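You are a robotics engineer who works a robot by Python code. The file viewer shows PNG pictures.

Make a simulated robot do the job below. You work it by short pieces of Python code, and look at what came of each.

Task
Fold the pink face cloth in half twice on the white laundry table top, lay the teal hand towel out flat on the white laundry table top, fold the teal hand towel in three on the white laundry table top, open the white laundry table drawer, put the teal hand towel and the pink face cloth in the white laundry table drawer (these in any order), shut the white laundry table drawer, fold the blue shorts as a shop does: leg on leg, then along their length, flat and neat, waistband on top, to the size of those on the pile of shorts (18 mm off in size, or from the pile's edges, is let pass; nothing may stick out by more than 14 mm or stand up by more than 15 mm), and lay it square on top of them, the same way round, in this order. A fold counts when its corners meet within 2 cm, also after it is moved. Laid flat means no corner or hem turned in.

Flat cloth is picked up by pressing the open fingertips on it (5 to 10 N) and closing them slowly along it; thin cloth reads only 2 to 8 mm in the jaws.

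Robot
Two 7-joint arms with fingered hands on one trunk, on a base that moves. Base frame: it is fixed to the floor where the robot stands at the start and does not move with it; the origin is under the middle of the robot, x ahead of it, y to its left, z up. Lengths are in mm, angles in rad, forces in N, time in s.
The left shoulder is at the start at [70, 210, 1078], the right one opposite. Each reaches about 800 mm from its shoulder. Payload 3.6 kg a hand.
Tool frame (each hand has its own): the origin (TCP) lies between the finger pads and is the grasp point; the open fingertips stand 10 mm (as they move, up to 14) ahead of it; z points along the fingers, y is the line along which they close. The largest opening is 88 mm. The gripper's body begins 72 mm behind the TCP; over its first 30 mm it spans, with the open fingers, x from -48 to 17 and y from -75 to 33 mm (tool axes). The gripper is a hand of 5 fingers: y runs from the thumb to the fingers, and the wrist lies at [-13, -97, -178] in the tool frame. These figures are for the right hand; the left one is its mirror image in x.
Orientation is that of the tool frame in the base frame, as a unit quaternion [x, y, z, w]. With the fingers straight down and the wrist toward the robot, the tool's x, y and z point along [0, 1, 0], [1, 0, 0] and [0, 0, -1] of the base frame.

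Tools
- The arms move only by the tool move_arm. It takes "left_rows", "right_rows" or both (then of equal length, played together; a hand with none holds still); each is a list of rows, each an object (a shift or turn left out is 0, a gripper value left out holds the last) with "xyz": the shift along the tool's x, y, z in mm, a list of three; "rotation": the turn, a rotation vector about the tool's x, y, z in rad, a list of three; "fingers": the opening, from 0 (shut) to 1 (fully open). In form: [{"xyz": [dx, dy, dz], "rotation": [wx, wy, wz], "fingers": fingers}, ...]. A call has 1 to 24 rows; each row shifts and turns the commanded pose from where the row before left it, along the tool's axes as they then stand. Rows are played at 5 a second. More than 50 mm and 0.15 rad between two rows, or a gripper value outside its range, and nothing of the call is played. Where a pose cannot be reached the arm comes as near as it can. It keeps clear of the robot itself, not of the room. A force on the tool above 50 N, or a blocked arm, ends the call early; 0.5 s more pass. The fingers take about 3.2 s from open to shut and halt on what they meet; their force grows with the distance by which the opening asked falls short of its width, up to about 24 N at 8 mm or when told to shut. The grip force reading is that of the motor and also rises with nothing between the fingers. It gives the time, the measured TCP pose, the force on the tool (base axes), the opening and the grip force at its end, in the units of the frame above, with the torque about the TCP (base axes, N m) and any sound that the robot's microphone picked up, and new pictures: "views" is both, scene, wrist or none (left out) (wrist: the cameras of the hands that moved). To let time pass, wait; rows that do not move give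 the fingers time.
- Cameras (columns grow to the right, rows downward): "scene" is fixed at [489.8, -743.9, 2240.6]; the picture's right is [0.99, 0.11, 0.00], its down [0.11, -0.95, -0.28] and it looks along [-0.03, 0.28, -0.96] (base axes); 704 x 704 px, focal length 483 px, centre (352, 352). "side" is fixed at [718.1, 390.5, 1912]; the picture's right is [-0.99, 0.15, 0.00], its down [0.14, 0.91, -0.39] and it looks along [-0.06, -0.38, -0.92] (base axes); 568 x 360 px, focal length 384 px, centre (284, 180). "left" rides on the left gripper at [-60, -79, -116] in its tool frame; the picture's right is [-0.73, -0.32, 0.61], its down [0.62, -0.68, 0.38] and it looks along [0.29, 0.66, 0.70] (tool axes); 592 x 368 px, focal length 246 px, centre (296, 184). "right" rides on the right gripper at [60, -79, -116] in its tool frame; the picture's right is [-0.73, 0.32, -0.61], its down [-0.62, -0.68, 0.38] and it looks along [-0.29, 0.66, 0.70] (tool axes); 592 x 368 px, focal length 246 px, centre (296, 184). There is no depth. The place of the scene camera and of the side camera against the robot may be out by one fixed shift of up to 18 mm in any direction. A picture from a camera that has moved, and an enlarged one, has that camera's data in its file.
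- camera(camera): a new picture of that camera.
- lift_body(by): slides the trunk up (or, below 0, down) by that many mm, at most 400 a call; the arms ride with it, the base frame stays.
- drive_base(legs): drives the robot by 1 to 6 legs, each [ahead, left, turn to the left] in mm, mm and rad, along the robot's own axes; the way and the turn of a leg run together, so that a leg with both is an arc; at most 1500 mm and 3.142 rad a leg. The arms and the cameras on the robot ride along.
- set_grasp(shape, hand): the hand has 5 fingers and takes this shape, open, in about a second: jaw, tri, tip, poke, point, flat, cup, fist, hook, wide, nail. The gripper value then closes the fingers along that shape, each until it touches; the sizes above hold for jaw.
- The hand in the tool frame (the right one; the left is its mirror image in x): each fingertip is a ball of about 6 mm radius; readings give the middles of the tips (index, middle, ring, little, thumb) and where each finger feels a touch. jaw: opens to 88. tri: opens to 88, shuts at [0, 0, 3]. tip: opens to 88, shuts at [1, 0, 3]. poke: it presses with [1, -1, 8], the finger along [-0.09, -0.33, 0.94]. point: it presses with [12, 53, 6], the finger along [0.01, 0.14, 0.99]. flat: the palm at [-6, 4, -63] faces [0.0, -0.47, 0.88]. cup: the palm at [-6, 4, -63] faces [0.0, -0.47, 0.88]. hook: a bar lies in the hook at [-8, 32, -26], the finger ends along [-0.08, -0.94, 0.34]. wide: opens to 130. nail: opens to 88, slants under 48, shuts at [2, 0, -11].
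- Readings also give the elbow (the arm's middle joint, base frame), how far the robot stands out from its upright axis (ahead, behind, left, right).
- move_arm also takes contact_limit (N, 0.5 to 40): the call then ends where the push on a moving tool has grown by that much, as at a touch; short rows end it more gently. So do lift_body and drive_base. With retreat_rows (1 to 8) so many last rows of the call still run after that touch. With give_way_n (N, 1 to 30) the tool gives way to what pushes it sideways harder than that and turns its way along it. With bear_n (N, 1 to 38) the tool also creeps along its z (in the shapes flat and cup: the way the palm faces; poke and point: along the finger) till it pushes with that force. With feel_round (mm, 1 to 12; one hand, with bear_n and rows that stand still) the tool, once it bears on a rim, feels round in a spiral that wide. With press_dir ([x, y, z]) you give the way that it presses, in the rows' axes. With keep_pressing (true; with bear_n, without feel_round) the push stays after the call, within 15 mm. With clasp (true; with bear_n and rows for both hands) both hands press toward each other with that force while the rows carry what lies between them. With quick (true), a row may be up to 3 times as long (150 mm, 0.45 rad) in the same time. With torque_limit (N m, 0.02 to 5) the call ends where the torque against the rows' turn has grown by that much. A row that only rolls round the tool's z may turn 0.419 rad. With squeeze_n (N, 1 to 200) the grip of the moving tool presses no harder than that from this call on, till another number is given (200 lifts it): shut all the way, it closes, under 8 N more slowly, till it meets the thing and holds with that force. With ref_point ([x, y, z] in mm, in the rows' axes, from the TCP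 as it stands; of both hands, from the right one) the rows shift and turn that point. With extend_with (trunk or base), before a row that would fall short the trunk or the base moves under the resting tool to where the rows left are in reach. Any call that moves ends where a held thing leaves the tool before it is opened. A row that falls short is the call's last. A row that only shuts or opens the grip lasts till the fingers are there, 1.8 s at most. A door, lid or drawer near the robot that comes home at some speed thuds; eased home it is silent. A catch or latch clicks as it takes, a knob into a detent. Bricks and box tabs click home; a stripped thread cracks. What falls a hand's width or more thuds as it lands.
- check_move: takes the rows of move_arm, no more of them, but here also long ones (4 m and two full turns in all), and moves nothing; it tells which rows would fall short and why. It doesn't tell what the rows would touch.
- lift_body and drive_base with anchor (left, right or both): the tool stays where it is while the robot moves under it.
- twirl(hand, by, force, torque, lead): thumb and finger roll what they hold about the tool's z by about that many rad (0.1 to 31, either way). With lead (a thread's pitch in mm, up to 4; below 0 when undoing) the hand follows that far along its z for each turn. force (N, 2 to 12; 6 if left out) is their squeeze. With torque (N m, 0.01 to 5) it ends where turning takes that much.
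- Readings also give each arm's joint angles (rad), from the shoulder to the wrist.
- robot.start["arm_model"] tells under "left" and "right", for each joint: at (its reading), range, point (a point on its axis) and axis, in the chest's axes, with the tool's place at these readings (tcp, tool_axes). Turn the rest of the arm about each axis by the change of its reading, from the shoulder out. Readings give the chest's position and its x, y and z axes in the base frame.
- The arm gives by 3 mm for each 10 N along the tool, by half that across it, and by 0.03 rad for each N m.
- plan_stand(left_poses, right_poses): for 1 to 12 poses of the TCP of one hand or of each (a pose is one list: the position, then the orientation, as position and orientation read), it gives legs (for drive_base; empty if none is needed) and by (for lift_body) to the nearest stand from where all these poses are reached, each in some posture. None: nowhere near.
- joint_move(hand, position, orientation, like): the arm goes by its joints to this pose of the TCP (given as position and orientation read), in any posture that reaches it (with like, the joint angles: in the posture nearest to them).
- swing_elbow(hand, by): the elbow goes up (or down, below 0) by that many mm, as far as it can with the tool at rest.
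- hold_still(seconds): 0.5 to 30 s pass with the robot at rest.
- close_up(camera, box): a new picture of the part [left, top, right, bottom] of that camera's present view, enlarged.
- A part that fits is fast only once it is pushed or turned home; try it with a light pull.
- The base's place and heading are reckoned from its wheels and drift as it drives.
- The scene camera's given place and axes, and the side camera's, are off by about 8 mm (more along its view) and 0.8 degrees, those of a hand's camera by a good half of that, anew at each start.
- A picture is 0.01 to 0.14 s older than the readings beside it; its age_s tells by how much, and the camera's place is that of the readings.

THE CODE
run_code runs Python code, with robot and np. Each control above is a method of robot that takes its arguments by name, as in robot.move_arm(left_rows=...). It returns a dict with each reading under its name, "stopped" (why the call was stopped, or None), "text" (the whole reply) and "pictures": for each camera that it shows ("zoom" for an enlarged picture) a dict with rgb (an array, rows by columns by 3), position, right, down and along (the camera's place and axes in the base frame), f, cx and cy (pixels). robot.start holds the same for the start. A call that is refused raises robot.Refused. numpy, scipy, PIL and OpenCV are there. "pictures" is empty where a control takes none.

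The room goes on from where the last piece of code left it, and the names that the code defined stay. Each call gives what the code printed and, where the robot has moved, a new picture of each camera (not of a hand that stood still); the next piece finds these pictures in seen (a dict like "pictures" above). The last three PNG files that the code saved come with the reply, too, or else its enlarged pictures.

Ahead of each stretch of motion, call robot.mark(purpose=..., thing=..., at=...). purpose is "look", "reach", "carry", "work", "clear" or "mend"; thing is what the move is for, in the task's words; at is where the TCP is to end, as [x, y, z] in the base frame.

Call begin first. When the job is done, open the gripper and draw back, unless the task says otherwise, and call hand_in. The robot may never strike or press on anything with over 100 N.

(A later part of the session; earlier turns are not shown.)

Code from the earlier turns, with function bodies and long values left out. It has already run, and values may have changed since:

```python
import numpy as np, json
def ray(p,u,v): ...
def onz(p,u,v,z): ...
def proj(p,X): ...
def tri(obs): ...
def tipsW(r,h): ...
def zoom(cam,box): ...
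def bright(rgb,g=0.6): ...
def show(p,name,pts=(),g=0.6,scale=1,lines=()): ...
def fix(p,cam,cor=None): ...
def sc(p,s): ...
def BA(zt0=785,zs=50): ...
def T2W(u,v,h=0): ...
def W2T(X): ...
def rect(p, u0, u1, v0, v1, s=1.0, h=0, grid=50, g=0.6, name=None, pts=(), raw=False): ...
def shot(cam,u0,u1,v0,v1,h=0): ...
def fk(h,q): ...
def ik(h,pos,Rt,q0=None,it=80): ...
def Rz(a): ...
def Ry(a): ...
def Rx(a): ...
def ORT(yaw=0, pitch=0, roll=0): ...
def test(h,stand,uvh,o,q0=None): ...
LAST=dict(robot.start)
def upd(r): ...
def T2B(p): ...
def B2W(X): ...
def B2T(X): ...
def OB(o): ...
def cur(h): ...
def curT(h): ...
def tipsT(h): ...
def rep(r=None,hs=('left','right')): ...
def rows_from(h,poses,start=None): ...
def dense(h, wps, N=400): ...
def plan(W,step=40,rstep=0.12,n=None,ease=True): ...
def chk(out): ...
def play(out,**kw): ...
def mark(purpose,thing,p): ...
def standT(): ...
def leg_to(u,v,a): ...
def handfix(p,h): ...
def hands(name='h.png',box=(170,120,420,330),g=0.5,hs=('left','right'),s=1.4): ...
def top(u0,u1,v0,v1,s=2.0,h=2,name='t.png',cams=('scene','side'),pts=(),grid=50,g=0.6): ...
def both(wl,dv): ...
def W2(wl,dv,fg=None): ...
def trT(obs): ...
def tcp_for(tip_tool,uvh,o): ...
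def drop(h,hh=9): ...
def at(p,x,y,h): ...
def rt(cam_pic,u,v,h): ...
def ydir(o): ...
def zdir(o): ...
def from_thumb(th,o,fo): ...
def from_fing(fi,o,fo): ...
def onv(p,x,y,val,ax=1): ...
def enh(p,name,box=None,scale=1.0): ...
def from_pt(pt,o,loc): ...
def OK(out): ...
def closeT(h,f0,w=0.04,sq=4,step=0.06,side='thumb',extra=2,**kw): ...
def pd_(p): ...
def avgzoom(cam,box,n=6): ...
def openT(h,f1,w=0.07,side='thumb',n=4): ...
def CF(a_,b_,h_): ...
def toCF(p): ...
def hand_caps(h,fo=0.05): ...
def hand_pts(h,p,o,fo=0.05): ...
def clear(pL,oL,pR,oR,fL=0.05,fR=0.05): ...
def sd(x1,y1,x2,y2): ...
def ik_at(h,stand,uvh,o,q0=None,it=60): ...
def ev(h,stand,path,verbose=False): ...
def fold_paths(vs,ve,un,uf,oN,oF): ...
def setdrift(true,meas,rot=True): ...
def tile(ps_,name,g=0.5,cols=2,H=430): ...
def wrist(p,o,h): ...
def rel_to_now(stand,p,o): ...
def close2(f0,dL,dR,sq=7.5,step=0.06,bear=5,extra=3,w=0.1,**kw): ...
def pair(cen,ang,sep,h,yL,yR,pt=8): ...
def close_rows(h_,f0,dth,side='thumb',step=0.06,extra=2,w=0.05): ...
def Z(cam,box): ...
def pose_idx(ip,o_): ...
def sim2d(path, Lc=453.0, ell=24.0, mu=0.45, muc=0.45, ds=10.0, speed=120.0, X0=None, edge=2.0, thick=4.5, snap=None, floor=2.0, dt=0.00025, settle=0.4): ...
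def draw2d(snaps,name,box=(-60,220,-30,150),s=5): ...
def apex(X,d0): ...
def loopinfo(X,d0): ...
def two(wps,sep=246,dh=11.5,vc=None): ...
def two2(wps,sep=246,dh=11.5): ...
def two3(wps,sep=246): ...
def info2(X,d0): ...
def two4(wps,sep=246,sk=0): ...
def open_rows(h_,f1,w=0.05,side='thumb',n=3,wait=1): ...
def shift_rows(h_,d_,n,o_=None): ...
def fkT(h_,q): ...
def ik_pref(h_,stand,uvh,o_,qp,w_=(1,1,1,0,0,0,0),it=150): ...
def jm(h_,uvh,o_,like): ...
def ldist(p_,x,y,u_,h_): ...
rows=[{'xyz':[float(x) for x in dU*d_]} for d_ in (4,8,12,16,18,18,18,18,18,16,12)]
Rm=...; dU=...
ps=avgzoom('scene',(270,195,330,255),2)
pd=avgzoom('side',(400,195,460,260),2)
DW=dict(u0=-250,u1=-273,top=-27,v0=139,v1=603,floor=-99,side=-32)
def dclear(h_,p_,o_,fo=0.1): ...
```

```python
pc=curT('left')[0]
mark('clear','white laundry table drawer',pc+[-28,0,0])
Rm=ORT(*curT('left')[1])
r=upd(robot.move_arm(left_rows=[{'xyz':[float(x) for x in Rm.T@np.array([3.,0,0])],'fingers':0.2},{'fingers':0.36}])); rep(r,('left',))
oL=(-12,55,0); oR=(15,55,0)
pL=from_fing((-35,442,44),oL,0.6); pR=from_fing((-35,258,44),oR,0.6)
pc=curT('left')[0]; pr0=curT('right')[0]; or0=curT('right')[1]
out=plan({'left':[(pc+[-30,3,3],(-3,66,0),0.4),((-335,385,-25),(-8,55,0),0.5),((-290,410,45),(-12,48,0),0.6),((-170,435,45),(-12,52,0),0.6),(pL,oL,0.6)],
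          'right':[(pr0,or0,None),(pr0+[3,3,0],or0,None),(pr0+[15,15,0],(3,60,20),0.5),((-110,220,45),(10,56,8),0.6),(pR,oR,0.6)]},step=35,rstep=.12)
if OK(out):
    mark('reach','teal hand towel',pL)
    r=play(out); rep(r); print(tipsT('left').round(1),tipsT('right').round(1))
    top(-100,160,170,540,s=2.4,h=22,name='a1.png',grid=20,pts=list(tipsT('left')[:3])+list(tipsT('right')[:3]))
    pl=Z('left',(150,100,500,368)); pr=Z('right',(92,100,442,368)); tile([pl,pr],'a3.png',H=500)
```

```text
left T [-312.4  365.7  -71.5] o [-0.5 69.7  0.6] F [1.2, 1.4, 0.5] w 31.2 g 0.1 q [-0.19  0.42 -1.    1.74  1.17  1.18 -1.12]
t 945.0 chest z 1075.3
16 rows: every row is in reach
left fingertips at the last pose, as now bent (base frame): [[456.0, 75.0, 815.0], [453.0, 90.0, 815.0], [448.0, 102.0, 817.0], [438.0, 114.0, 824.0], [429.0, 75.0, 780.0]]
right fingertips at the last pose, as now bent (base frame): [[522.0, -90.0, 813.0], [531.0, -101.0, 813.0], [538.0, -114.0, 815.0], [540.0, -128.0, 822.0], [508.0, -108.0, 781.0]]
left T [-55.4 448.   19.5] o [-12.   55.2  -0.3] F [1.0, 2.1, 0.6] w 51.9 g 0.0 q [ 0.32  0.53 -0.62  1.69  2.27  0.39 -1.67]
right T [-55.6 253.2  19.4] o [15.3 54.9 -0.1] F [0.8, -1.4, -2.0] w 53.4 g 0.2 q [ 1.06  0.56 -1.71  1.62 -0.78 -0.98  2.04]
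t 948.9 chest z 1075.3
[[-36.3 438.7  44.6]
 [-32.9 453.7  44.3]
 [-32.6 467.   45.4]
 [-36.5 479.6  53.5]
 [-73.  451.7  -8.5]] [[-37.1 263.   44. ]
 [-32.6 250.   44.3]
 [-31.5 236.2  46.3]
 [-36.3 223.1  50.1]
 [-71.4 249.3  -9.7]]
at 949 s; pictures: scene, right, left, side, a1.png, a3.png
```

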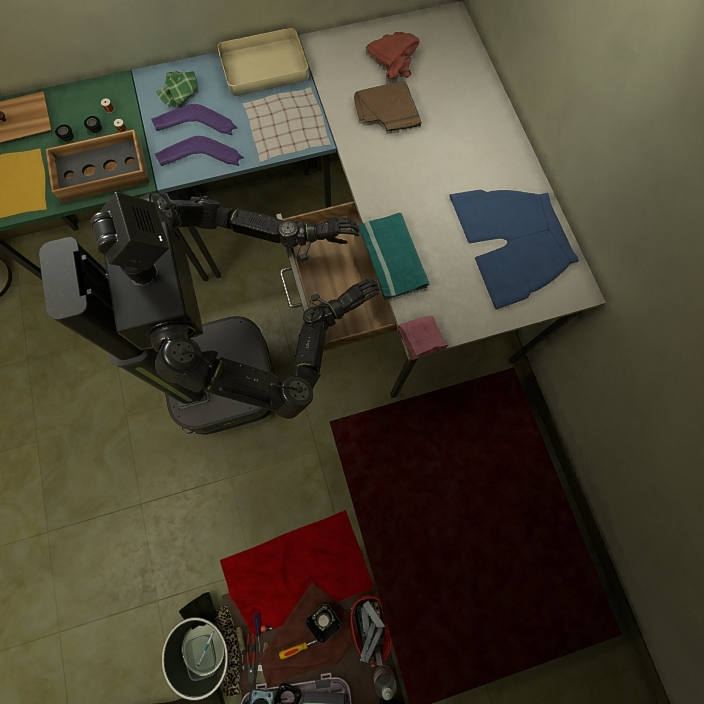

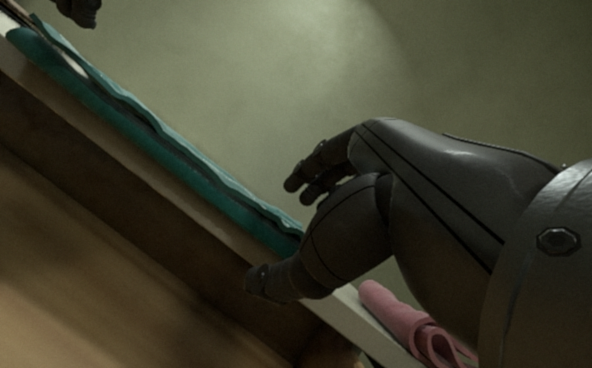

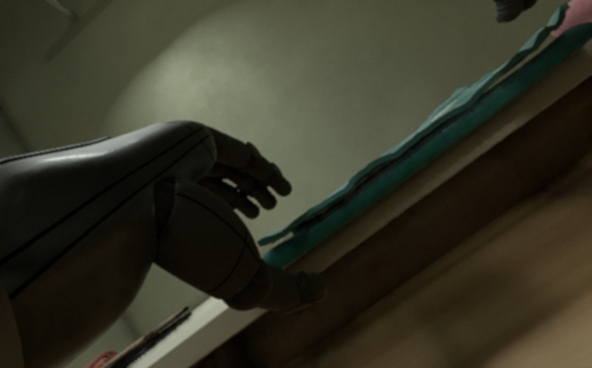

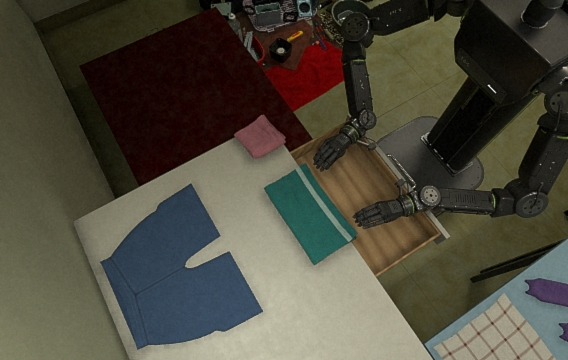

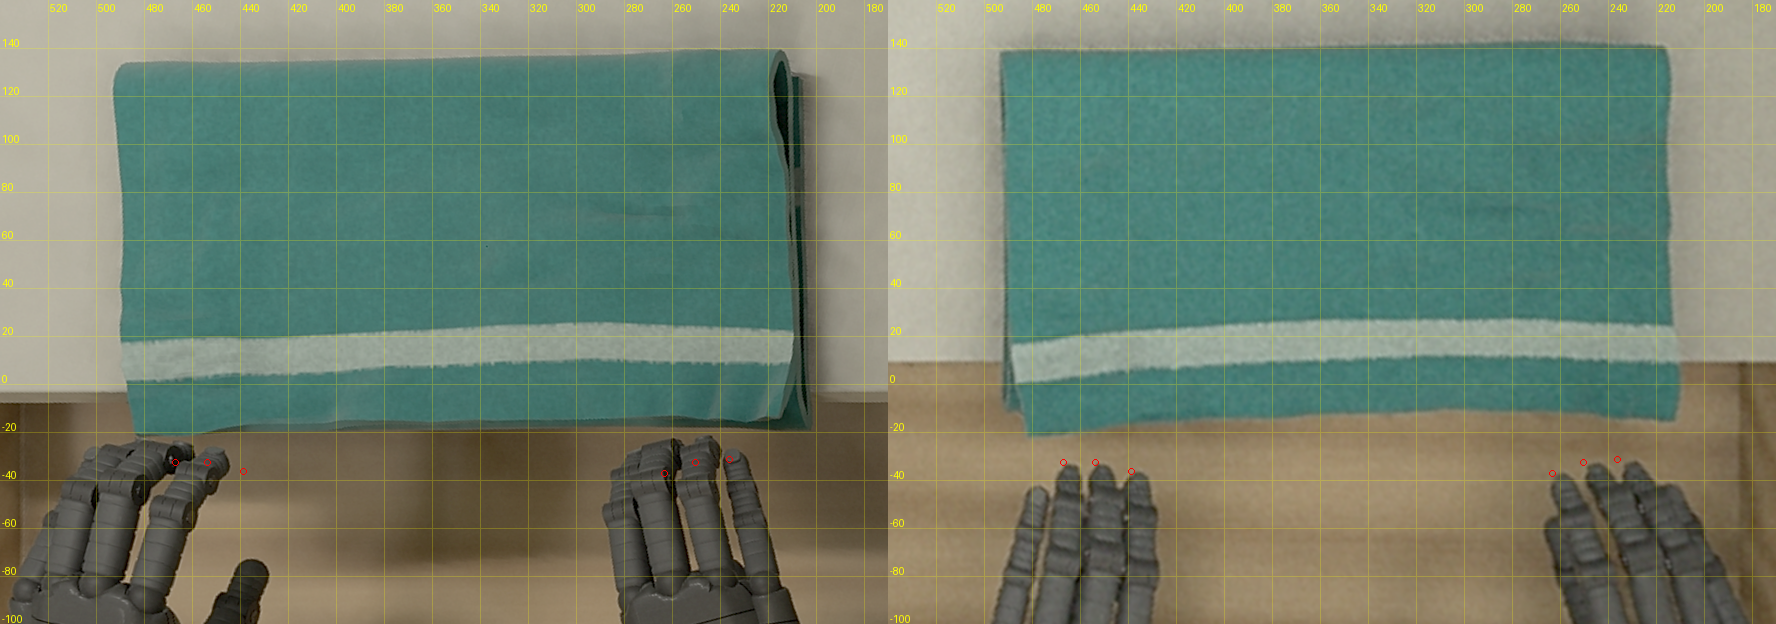

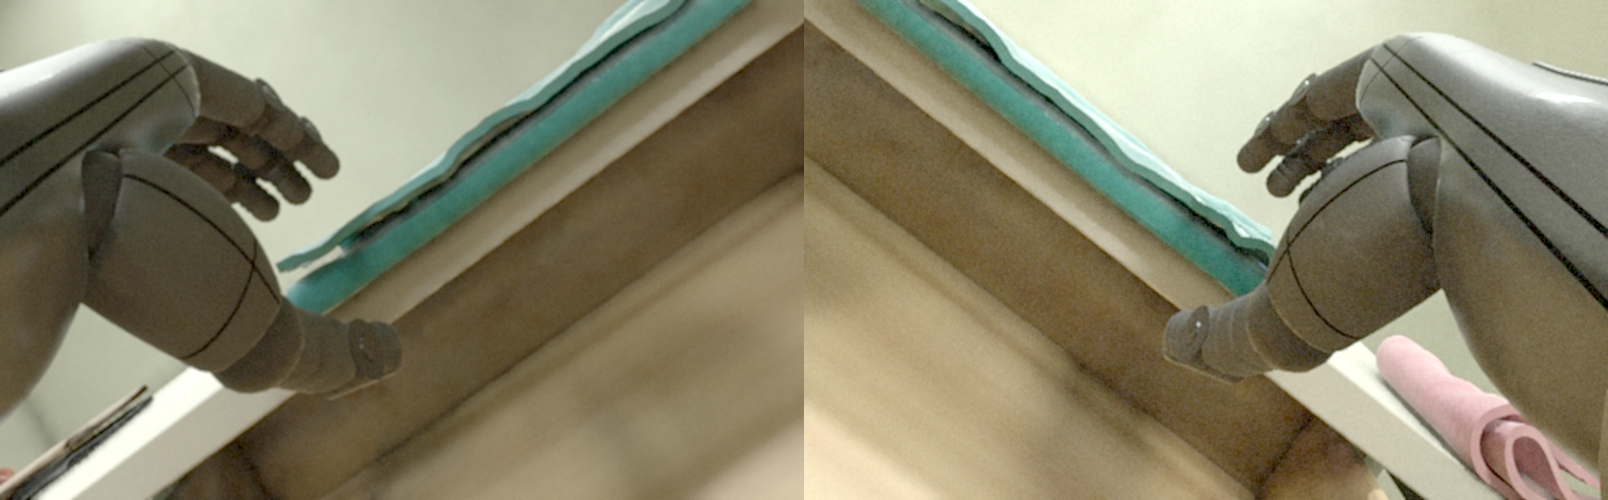

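```python
def pinch_poses(o_,v_,shear=0.,uf=6.5,hf=20.,f0=0.6,w=0.11):
    ps_=[]
    for u_ in (-27,-14,-2,uf): ps_.append((from_fing((u_,v_,43),o_,f0),f0))
    fs=np.arange(f0-0.06,0.29,-0.06)
    for i_,ff in enumerate(fs): ps_.append((from_fing((uf,v_,43+(hf-43)*(i_+1)/len(fs)),o_,ff),ff))
    for ff in (0.24,0.18,0.12,0.06,0,0,0): ps_.append((from_fing((uf-shear*min(1,(0.3-ff)/0.18),v_,hf),o_,max(ff,w)),ff))
    return [(T2B(p_),OB(o_),float(ff)) for p_,ff in ps_]
rl=rows_from('left',pinch_poses(oL,442,1)); rr=rows_from('right',pinch_poses(oR,258,1.5,uf=7.5))
if OK({'left_rows':rl,'right_rows':rr}):
    mark('reach','teal hand towel',(0,444,11))
    r=upd(robot.move_arm(left_rows=rl,right_rows=rr,squeeze_n=7.5)); rep(r); print(tipsT('left').round(1),tipsT('right').round(1))
    top(-100,160,170,540,s=2.4,h=16,name='a1.png',grid=20)
    pl=Z('left',(200,130,400,300)); pr=Z('right',(192,130,392,300)); tile([pl,pr],'a3.png',H=560)
```

```text
16 rows: every row is in reach
left fingertips at the last pose, as now bent (base frame): [[511.0, 93.0, 817.0], [508.0, 108.0, 817.0], [503.0, 120.0, 819.0], [495.0, 130.0, 827.0], [473.0, 90.0, 765.0]]
right fingertips at the last pose, as now bent (base frame): [[577.0, -63.0, 818.0], [585.0, -74.0, 818.0], [592.0, -86.0, 820.0], [592.0, -100.0, 824.0], [550.0, -89.0, 764.0]]
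left T [ -3.4 443.6  12.9] o [-11.9  55.1   0.3] F [1.3, 0.7, 2.5] w 11.4 g 7.5 q [ 0.44  0.4  -0.59  1.45  2.18  0.27 -1.64]
right T [ -2.5 255.1  13.3] o [14.9 55.  -0.2] F [0.8, -1.2, 0.4] w 10.5 g 7.5 q [ 1.1   0.45 -1.7   1.36 -0.81 -0.86  2.15]
t 952.7 chest z 1075.5
[[  4.3 438.2  19.8]
 [  6.9 451.   19.8]
 [  6.  466.4  17.1]
 [ -1.5 480.6  25.4]
 [ -7.5 443.    5.6]] [[  4.2 262.6  19.9]
 [  8.4 247.5  19.4]
 [  8.3 233.9  19.2]
 [  2.7 219.5  24.6]
 [ -6.7 255.7   3.8]]
at 953 s; pictures: scene, right, left, side, a1.png, a3.png
```

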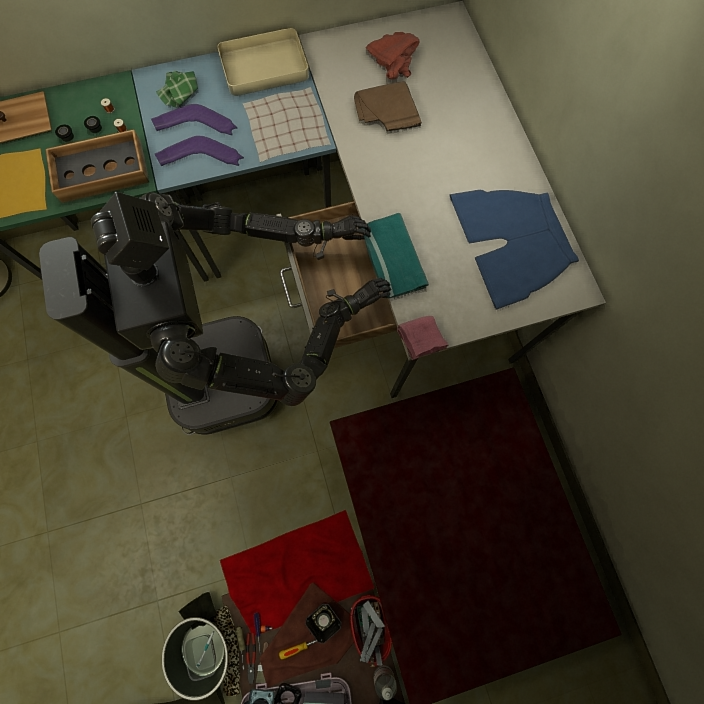

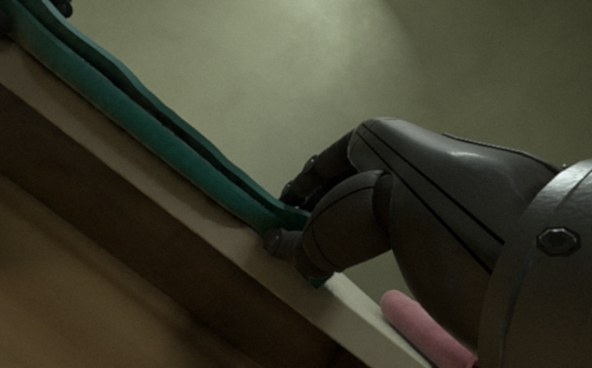

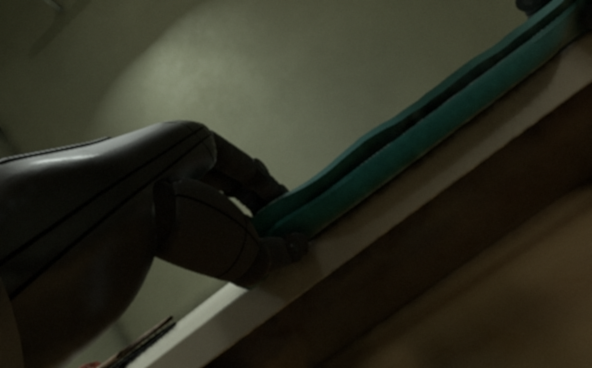

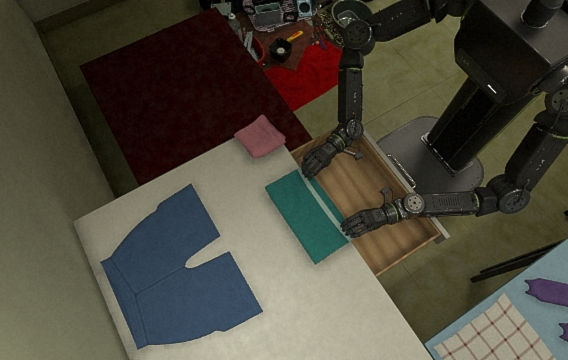

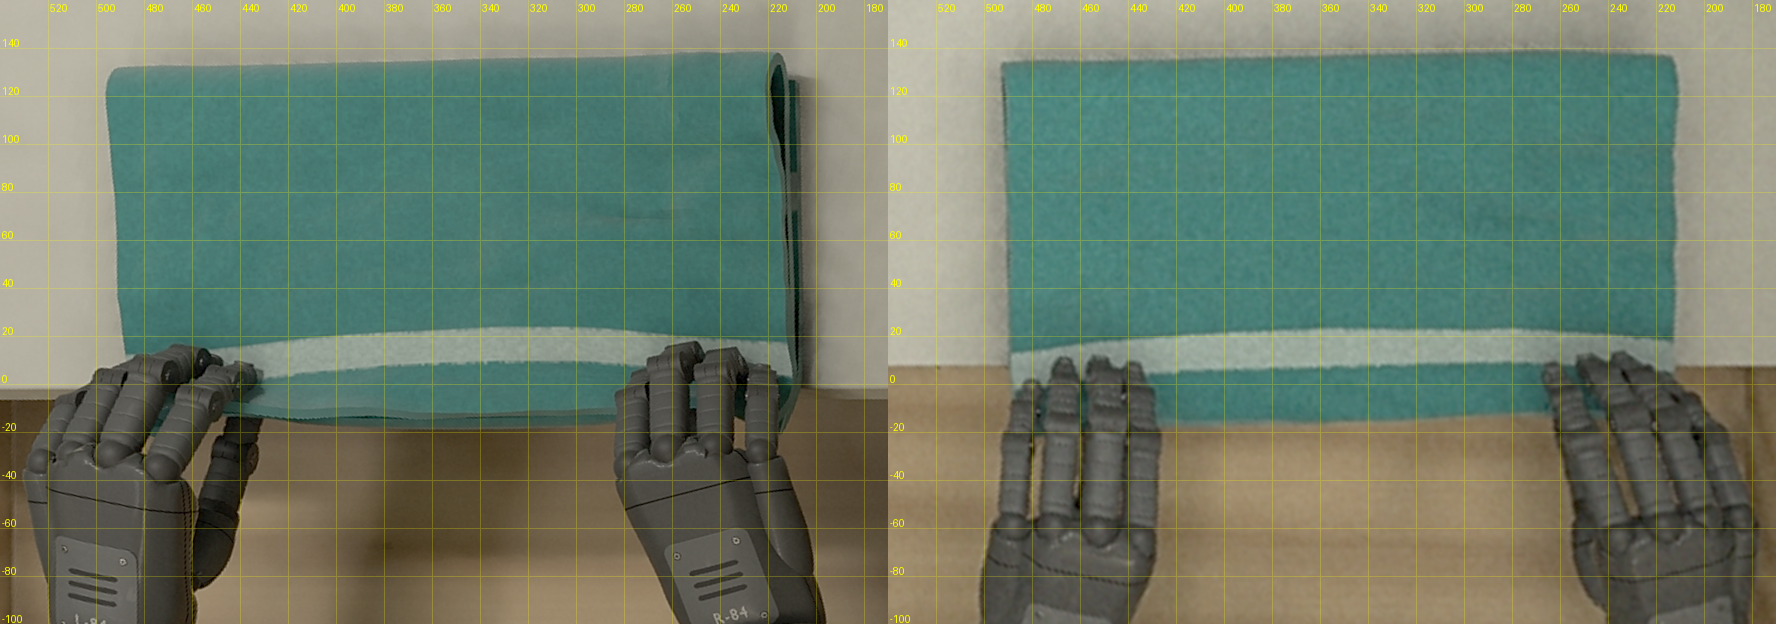

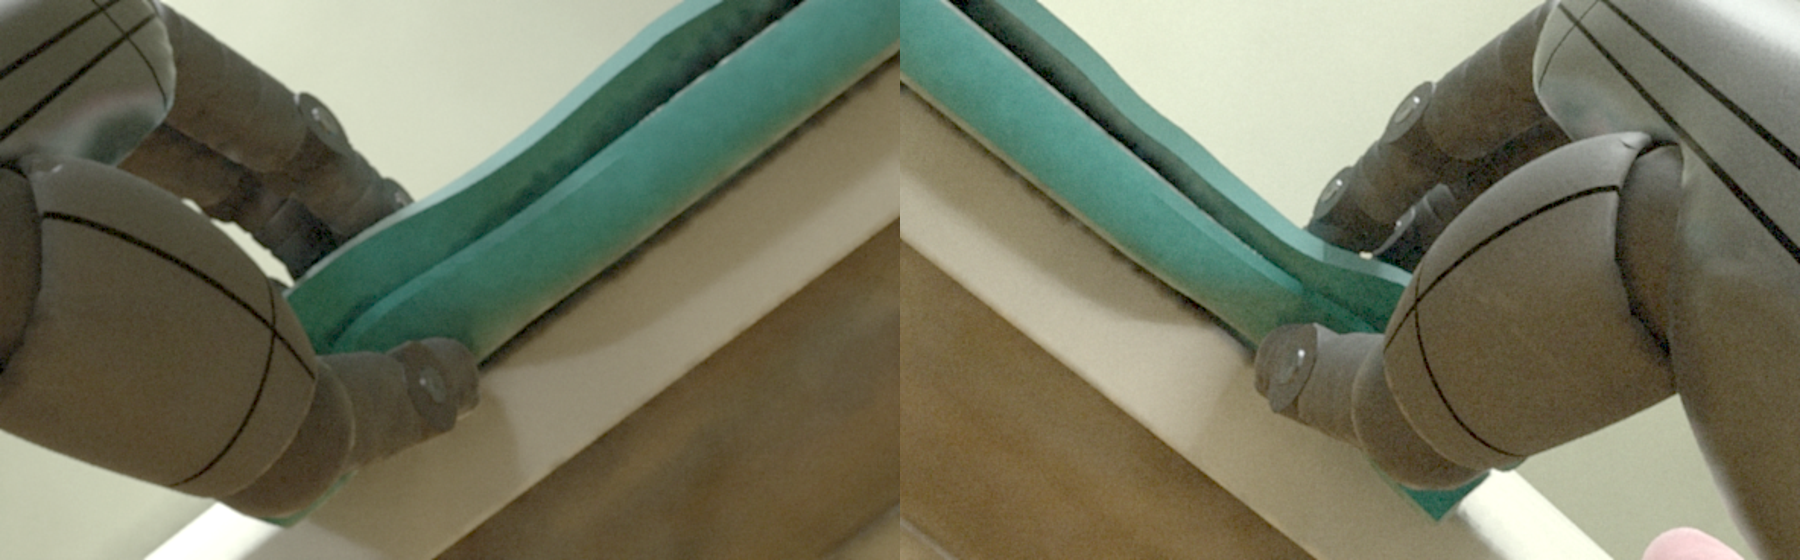

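```python
def tw(wps,yL=-12,yR=15,vL=443.6,vR=255.1):
    return {'left':[((w[0],vL+w[3],w[1]),(yL,w[2],0),None) for w in wps],'right':[((w[0]+1,vR+w[3],w[1]),(yR,w[2],0),None) for w in wps]}
out=plan(tw([(-5,40,54,0),(-12,100,42,-5),(-30,140,30,-25),(-36,125,25,-45),(-34,75,22,-53)]),step=18)
if OK(out):
    mark('carry','teal hand towel',(-34,390,75))
    r=play(out); rep(r)
    ps=Z('scene',(335,215,425,325)); pd=Z('side',(280,130,400,260)); pl=Z('left',(150,120,592,368)); pr=Z('right',(0,120,442,368))
    tile([ps,pd,pl,pr],'a3.png',H=560)
```

```text
15 rows: left hand would fall short: row 6, 7, 8, 9, 10, 11 (row 6: joint 5 at its end (1 is at the shoulder); short by 5.0 mm and 0.017 rad; another posture of the arm reaches the last pose; with extend_with the robot looks for a place from which the rows are in reach)
left fingertips at the last pose, as now bent (base frame): [[494.0, 31.0, 856.0], [491.0, 45.0, 856.0], [484.0, 58.0, 857.0], [478.0, 69.0, 868.0], [474.0, 31.0, 851.0]]
right fingertips at the last pose, as now bent (base frame): [[561.0, -130.0, 855.0], [570.0, -142.0, 855.0], [575.0, -154.0, 856.0], [580.0, -167.0, 866.0], [548.0, -
at 953 s; pictures: scene, side
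```

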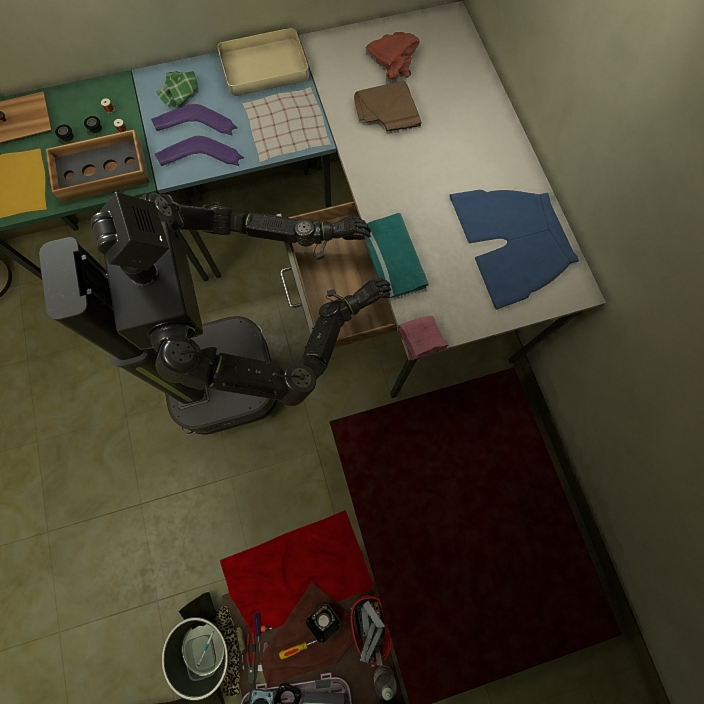

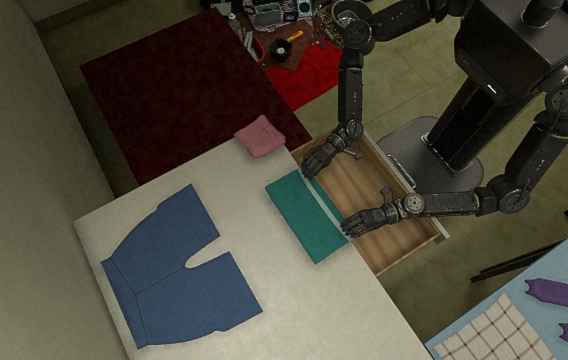

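```python
st=standT(); s4=(st[0],st[1],st[2],LAST['chest position'][2])
pathL=[((-3,443.6,13),55),((-12,438,100),42),((-30,418,140),30),((-34,390,75),22),((-60,390,10),22),((-110,390,-40),26),((-148,390,-65),30)]
for q3p in (-0.6,-0.9,-1.2,-1.5):
    q=np.array(LAST['left_joint angles']); res=[]
    for p_,pt in pathL:
        qp=q.copy(); qp[2]=q3p
        q,ep,el=ik_pref('left',s4,p_,(-12,pt,0),qp,w_=(0,0,3,0,0,0,0)); res.append((round(q[4],2),round(q[5],2),round(ep),int(el[2])))
    print(q3p,[tuple(float(x) for x in r_) for r_ in res])
print(LAST['left_elbow'])
```

```text
-0.6 [(2.15, 0.26, 0.0, -246.0), (2.86, 0.71, 32.0, -151.0), (2.86, 1.2, 75.0, -239.0), (2.86, 1.19, 59.0, -245.0), (2.86, 1.06, 57.0, -272.0), (2.86, 0.88, 35.0, -262.0), (2.86, 0.76, 3.0, -279.0)]
-0.9 [(2.09, 0.43, 0.0, -214.0), (2.86, 0.71, 25.0, -119.0), (2.86, 1.21, 90.0, -228.0), (2.86, 1.19, 59.0, -245.0), (2.86, 1.06, 70.0, -257.0), (2.86, 0.9, 32.0, -226.0), (2.82, 0.82, 0.0, -247.0)]
-1.2 [(2.13, 0.58, 0.0, -179.0), (2.86, 0.72, 20.0, -90.0), (2.86, 1.1, 113.0, -133.0), (2.86, 1.19, 89.0, -225.0), (2.86, 1.02, 81.0, -200.0), (2.86, 0.91, 29.0, -187.0), (2.79, 0.9, 0.0, -208.0)]
-1.5 [(2.19, 0.72, 0.0, -145.0), (2.86, 0.73, 15.0, -59.0), (2.86, 0.99, 108.0, -45.0), (2.86, 1.11, 116.0, -135.0), (2.86, 0.97, 83.0, -133.0), (2.86, 0.93, 28.0, -148.0), (2.79, 0.96, 0.0, -169.0)]
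[-5.0, 75.0, 825.0]
at 953 s; pictures: none, as the robot has not moved
```

```python
for dz in (100,130):
  for yw in (-12,-4):
    s5=(s4[0],s4[1],s4[2],s4[3]+dz)
    q=np.array(LAST['left_joint angles']); res=[]
    for p_,pt in [((-3,443.6,13+dz),55),((-30,418,125),45),((-34,390,70),35),((-60,390,10),30),((-110,390,-40),30),((-148,390,-65),30),((-170,390,-20),25)]:
        qp=q.copy(); qp[2]=-0.9
        q,ep,el=ik_pref('left',s5,p_,(yw,pt,0),qp,w_=(0,0,1,0,0,0,0)); res.append((round(q[4],2),round(q[5],2),round(ep)))
    print(dz,yw,[tuple(float(x) for x in r_) for r_ in res])
```

```text
100 -12 [(2.09, 0.43, 0.0), (2.73, 0.59, 0.0), (2.86, 0.64, 4.0), (2.86, 0.61, 2.0), (2.65, 0.58, 0.0), (2.49, 0.58, 0.0), (2.8, 0.78, 0.0)]
100 -4 [(2.18, 0.61, 0.0), (2.64, 0.76, 0.0), (2.78, 0.79, 0.0), (2.75, 0.76, 0.0), (2.55, 0.73, 0.0), (2.43, 0.73, 0.0), (2.69, 0.92, 0.0)]
130 -12 [(2.09, 0.43, 0.0), (2.6, 0.53, 0.0), (2.81, 0.56, 0.0), (2.78, 0.53, 0.0), (2.51, 0.5, 0.0), (2.35, 0.51, 0.0), (2.72, 0.7, 0.0)]
130 -4 [(2.18, 0.61, 0.0), (2.54, 0.71, 0.0), (2.69, 0.72, 0.0), (2.66, 0.68, 0.0), (2.44, 0.66, 0.0), (2.31, 0.67, 0.0), (2.62, 0.85, 0.0)]
at 953 s; pictures: none, as the robot has not moved
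```

```python
mark('carry','teal hand towel',(-3,444,143))
r=upd(robot.lift_body(by=130)); rep(r)
out=plan(tw([(-30,135,46,-20),(-42,112,38,-45),(-40,72,33,-53)],yL=-6,yR=10),step=16)
if OK(out):
    mark('carry','teal hand towel',(-40,390,72))
    r=play(out); rep(r)
ps=Z('scene',(335,215,425,325)); pd=Z('side',(280,130,400,260)); pl=Z('left',(150,120,592,368)); pr=Z('right',(0,120,442,368))
tile([ps,pd,pl,pr],'a3.png',H=560)
```

```text
left T [ -2.6 443.5 141.5] o [-11.9  55.1   0.3] F [1.2, 1.5, 0.7] w 11.1 g 7.5 q [ 0.44  0.41 -0.59  1.45  2.18  0.28 -1.63]
right T [ -1.5 255.  142. ] o [14.9 54.9 -0.1] F [0.9, -0.4, -1.8] w 10.5 g 7.1 q [ 1.1   0.45 -1.71  1.36 -0.8  -0.86  2.15]
t 955.0 chest z 1205.2
10 rows: every row is in reach
left fingertips at the last pose, as now bent (base frame): [[486.0, 29.0, 856.0], [483.0, 43.0, 857.0], [473.0, 54.0, 856.0], [465.0, 65.0, 866.0], [469.0, 27.0, 848.0]]
right fingertips at the last pose, as now bent (base frame): [[555.0, -133.0, 856.0], [563.0, -146.0, 856.0], [565.0, -160.0, 855.0], [569.0, -173.0, 865.0], [543.0, -146.0, 847.0]]
left T [-40.8 390.2  73.2] o [-5.9 32.8 -0.1] F [0.2, 0.9, 0.4] w 10.8 g 7.7 q [ 0.57  0.41 -0.92  1.5   2.8   0.75 -1.98]
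right T [-39.4 202.6  72.4] o [10.  33.2  0.1] F [0.7, -0.1, -0.4] w 9.6 g 7.2 q [ 1.12  0.57 -1.75  1.5  -0.31 -0.8   1.85]
t 957.6 chest z 1205.8
at 958 s; pictures: scene, right, left, side, a3.png
```

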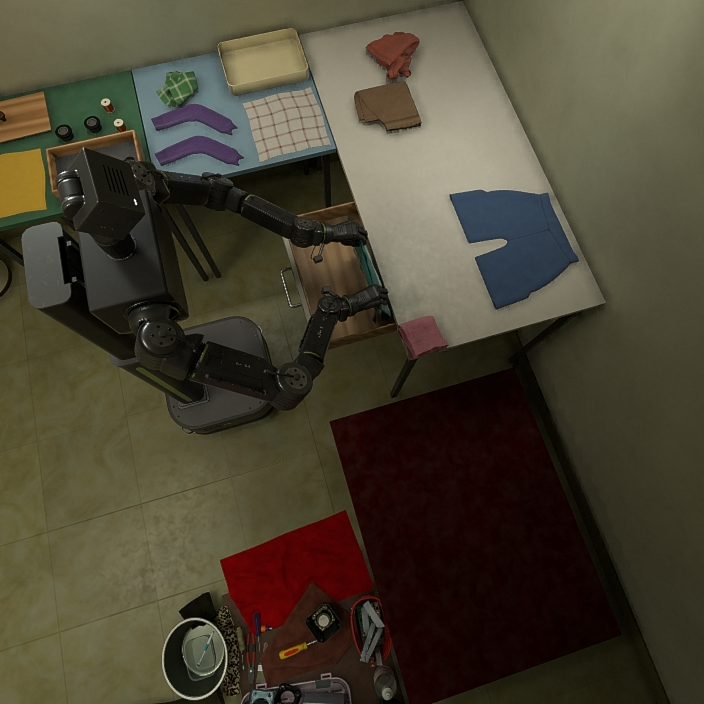

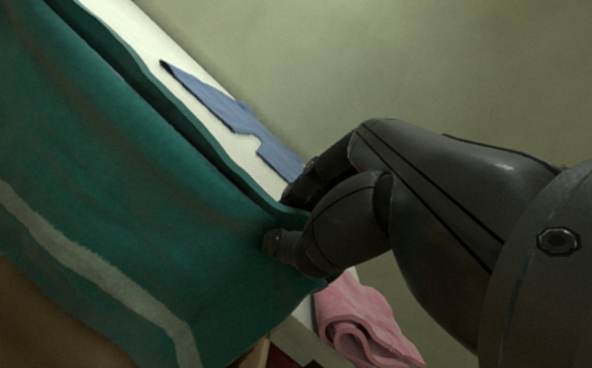

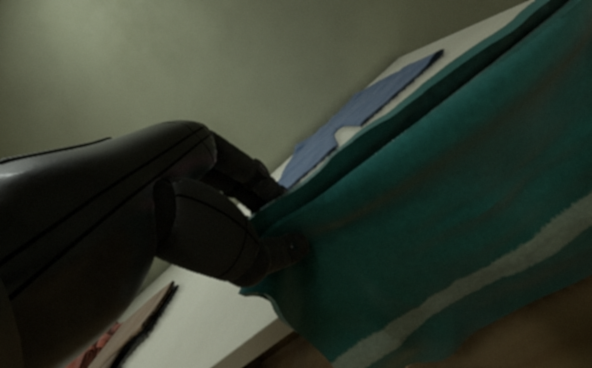

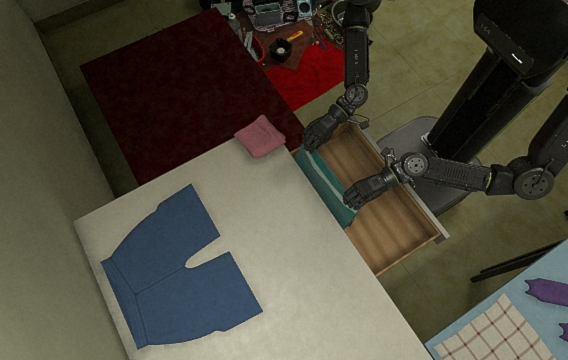

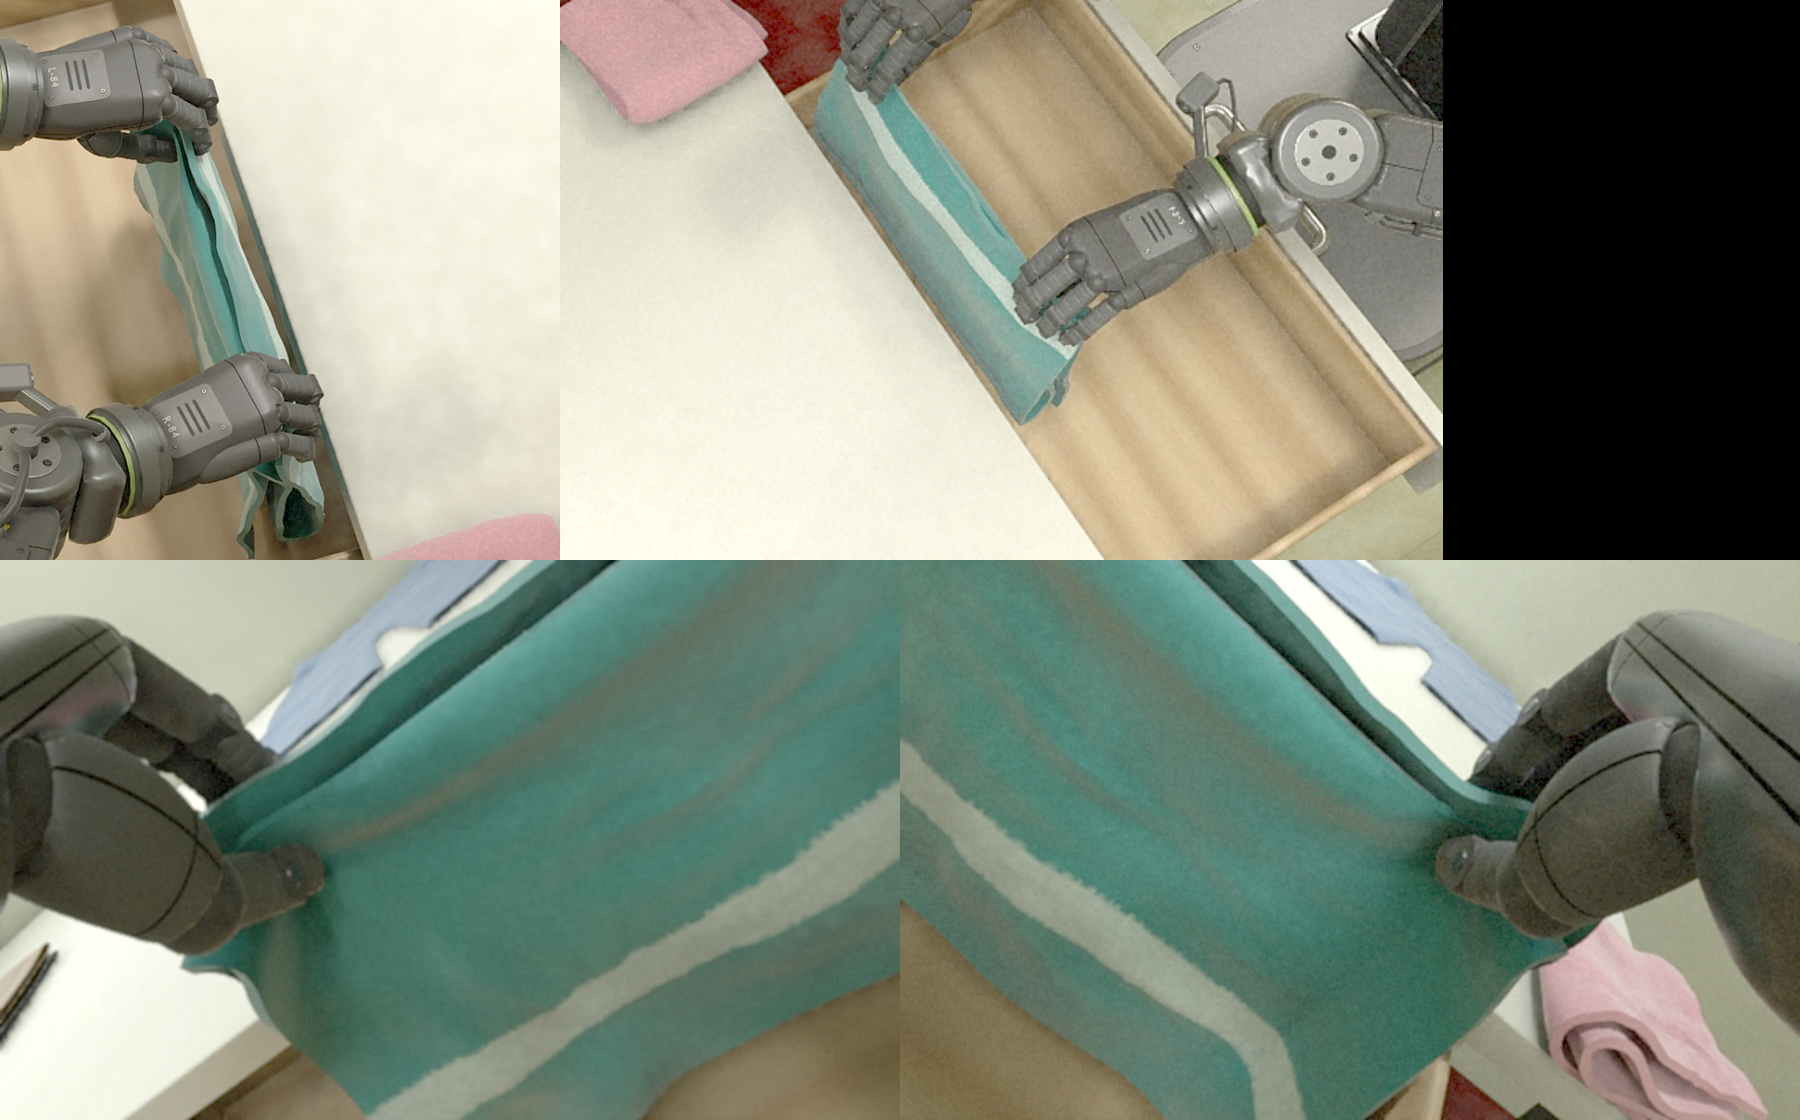

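```python
ps=avgzoom('scene',(365,295,405,335),3); pd=avgzoom('side',(330,205,365,235),3)
show(ps,'a1.png',scale=1.2,g=0.5); show(pd,'a2.png',scale=2,g=0.5)
```

```text
at 960 s; pictures: a1.png, a2.png
```

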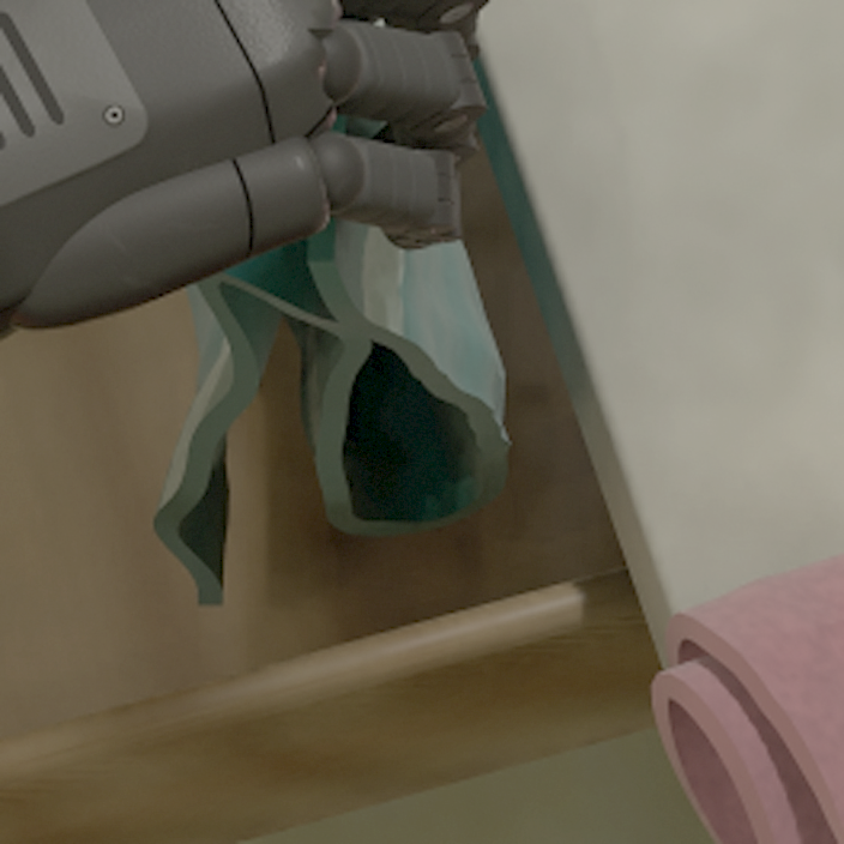

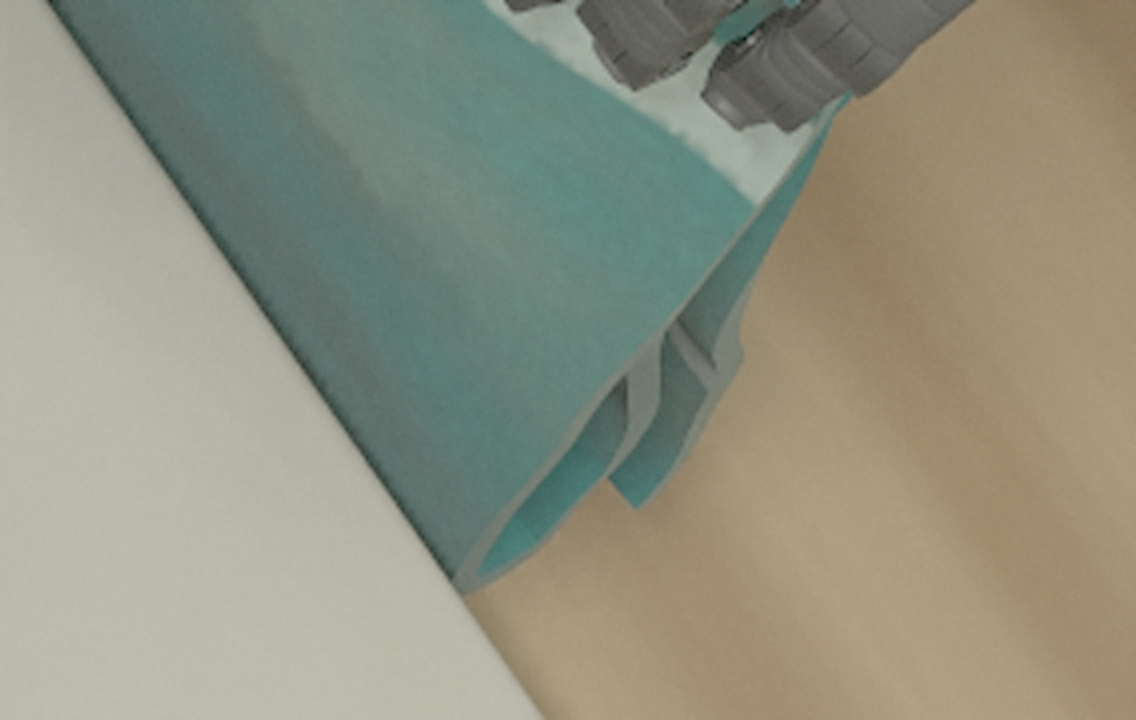

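```python
print('R hem',at(ps,210/1.2,602/1.2,-68),'R loop',at(ps,420/1.2,528/1.2,-58),at(ps,505/1.2,450/1.2,-45),at(ps,318/1.2,460/1.2,-45))
print('L hem',at(pd,638/2,508/2,-68),'L loop',at(pd,465/2,594/2,-58))
def simZ(path,ell=16.,mu=0.7,muc=0.9,ds=7.,speed=70.,thick=4.5,floor=-99.,dt=1.6e-4,settle=0.5,release=0.8,sp=(143,170,461),Lc=480.):
    N_=int(round(Lc/ds)); d0=Lc/N_; g_=9810.; m_=d0; EA=480*g_/0.008; Bb=ell**3*g_
    path=np.array(path,float); ip=[int(round(x/d0)) for x in sp]; s_=np.arange(N_+1)*d0
    def frame(pu,ph,pp):
        pp=np.radians(pp); return np.array([pu,ph]),np.array([np.sin(pp),-np.cos(pp)]),np.array([np.cos(pp),np.sin(pp)])
    c_,z_,y_=frame(path[0,0],path[0,1],0)
    X=np.zeros((N_+1,2)); a1=(ip[0]+ip[1])/2; a2=(ip[1]+ip[2])/2
    for i in range(N_+1):
        if i<=a1: X[i]=c_+z_*(ip[0]-i)*d0-y_*min(thick+.3,(a1-i)*3+2)
        elif i<=a2: X[i]=c_+z_*(i-ip[1])*d0
        else: X[i]=c_+z_*(ip[2]-i)*d0+y_*(thick+.3)
    pins=[(ip[0],0,-1),(ip[0]-1,1,-1),(ip[1],0,0),(ip[1]+1,1,0),(ip[2],0,1),(ip[2]-1,1,1)]
    V=np.zeros_like(X); seg=np.linalg.norm(np.diff(path[:,:2],axis=0),axis=1); cs=0.8+np.r_[0,np.cumsum(np.maximum(seg,1e-3))]/speed
    T1=cs[-1]+settle; snaps=[]; kk=0; kc=m_*g_/0.03
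    for it in range(int((T1+release)/dt)):
        t_=it*dt
        if it%8==0:
            c_,z_,y_=frame(np.interp(t_,cs,path[:,0]),np.interp(t_,cs,path[:,1]),np.interp(t_,cs,path[:,2])*min(1,t_/0.4))
        D_=np.diff(X,axis=0); l_=np.hypot(D_[:,0],D_[:,1]); T_=D_/l_[:,None]; Nn=np.c_[-T_[:,1],T_[:,0]]
        Fo=np.zeros_like(X); Fo[:,1]-=m_*g_; fs=(EA*(l_/d0-1))[:,None]*T_
        an=np.arctan2(T_[:-1,0]*T_[1:,1]-T_[:-1,1]*T_[1:,0],(T_[:-1]*T_[1:]).sum(1)); Mo=np.r_[0,Bb*an/d0,0]
        sh=((Mo[1:]-Mo[:-1])/l_)[:,None]*Nn; Fo[:-1]+=fs-sh; Fo[1:]+=-fs+sh
        if it%40==0:
            Dm=np.linalg.norm(X[:,None]-(X[:-1]+X[1:])[None]/2,axis=2); I_,J_=np.nonzero(Dm<d0*0.5+thick+3); kp=(I_-J_>3)|(J_-I_>2); I_,J_=I_[kp],J_[kp]
        if len(I_):
            w_=((X[I_]-X[J_])*T_[J_]).sum(1)/l_[J_]; dn=((X[I_]-X[J_])*Nn[J_]).sum(1); ok=(w_>=0)&(w_<=1)&(abs(dn)<thick)
            if ok.any():
                i_,j_,w1,dn=I_[ok],J_[ok],w_[ok],dn[ok]; fn_=kc*0.3*(thick-abs(dn))
                vt=((V[i_]-V[j_]*(1-w1)[:,None]-V[j_+1]*w1[:,None])*T_[j_]).sum(1); ft=-np.clip(vt*m_/dt*0.2,-muc*fn_,muc*fn_)
                ff=(fn_*np.sign(dn))[:,None]*Nn[j_]+ft[:,None]*T_[j_]
                np.add.at(Fo,i_,ff); np.add.at(Fo,j_,-ff*(1-w1)[:,None]); np.add.at(Fo,j_+1,-ff*w1[:,None])
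        V+=dt*(Fo/m_-(6 if t_>0.5 else 40)*V); V[1:-1]+=0.02*(V[:-2]+V[2:]-2*V[1:-1])
        z0=floor+thick/2; ct=X[:,1]+dt*V[:,1]<z0
        if ct.any():
            dv=np.maximum(np.minimum((z0-X[ct,1])/dt-V[ct,1],-V[ct,1]+20),0); V[ct,1]+=dv; V[ct,0]-=np.clip(V[ct,0],-mu*dv,mu*dv)
        X+=dt*V
        if t_<T1:
            for i,a_,b_ in pins: X[i]=c_+z_*a_*d0+y_*b_*thick; V[i]=0
        while kk<len(cs) and t_>=cs[kk]: snaps.append(X.copy()); kk+=1
    snaps.append(X.copy())
    P_=lambda s1:np.array([np.interp(s1,s_,X[:,j]) for j in (0,1)])
    return snaps,'hem %.0f s320 %.0f far %.0f | top %.0f s160 %.0f front %.0f  m2 %.0f m1 %.0f'%(X[0,0],P_(320)[0],X[30:60,0].max(),X[-1,0],P_(160)[0],X[10:35,0].min(),P_(320)[0]-X[0,0],X[-1,0]-P_(160)[0])
for j,pk in enumerate(([(-30,72,33),(-30,42,33),(-50,25,33),(-90,-15,32),(-125,-48,30),(-145,-65,30)],
                       [(-30,72,33),(-32,40,33),(-80,15,33),(-120,-15,32),(-150,-45,28),(-162,-62,25)],
                       [(-25,72,33),(-28,40,33),(-90,10,33),(-140,-20,30),(-175,-55,18)])):
    sn,txt=simZ(pk); print(j,txt); draw2d(sn,'a%d.png'%(j+1),box=(-240,20,-105,80),s=4.5)
```

```text
R hem [-60.7 162.6 -68. ] R loop [-23.3 162.1 -58. ] [ -7.3 167.5 -45. ] [-38.9 174.8 -45. ]
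L hem [-42.9 439.4 -68. ] L loop [-13.8 438.5 -58. ]
0 hem -37 s320 -14 far -14 | top -170 s160 -168 front -180  m2 23 m1 -2
1 hem -39 s320 -33 far -31 | top -190 s160 -181 front -187  m2 6 m1 -8
2 hem -50 s320 -48 far -46 | top -205 s160 -197 front -202  m2 2 m1 -8
at 960 s; pictures: a1.png, a2.png, a3.png
```

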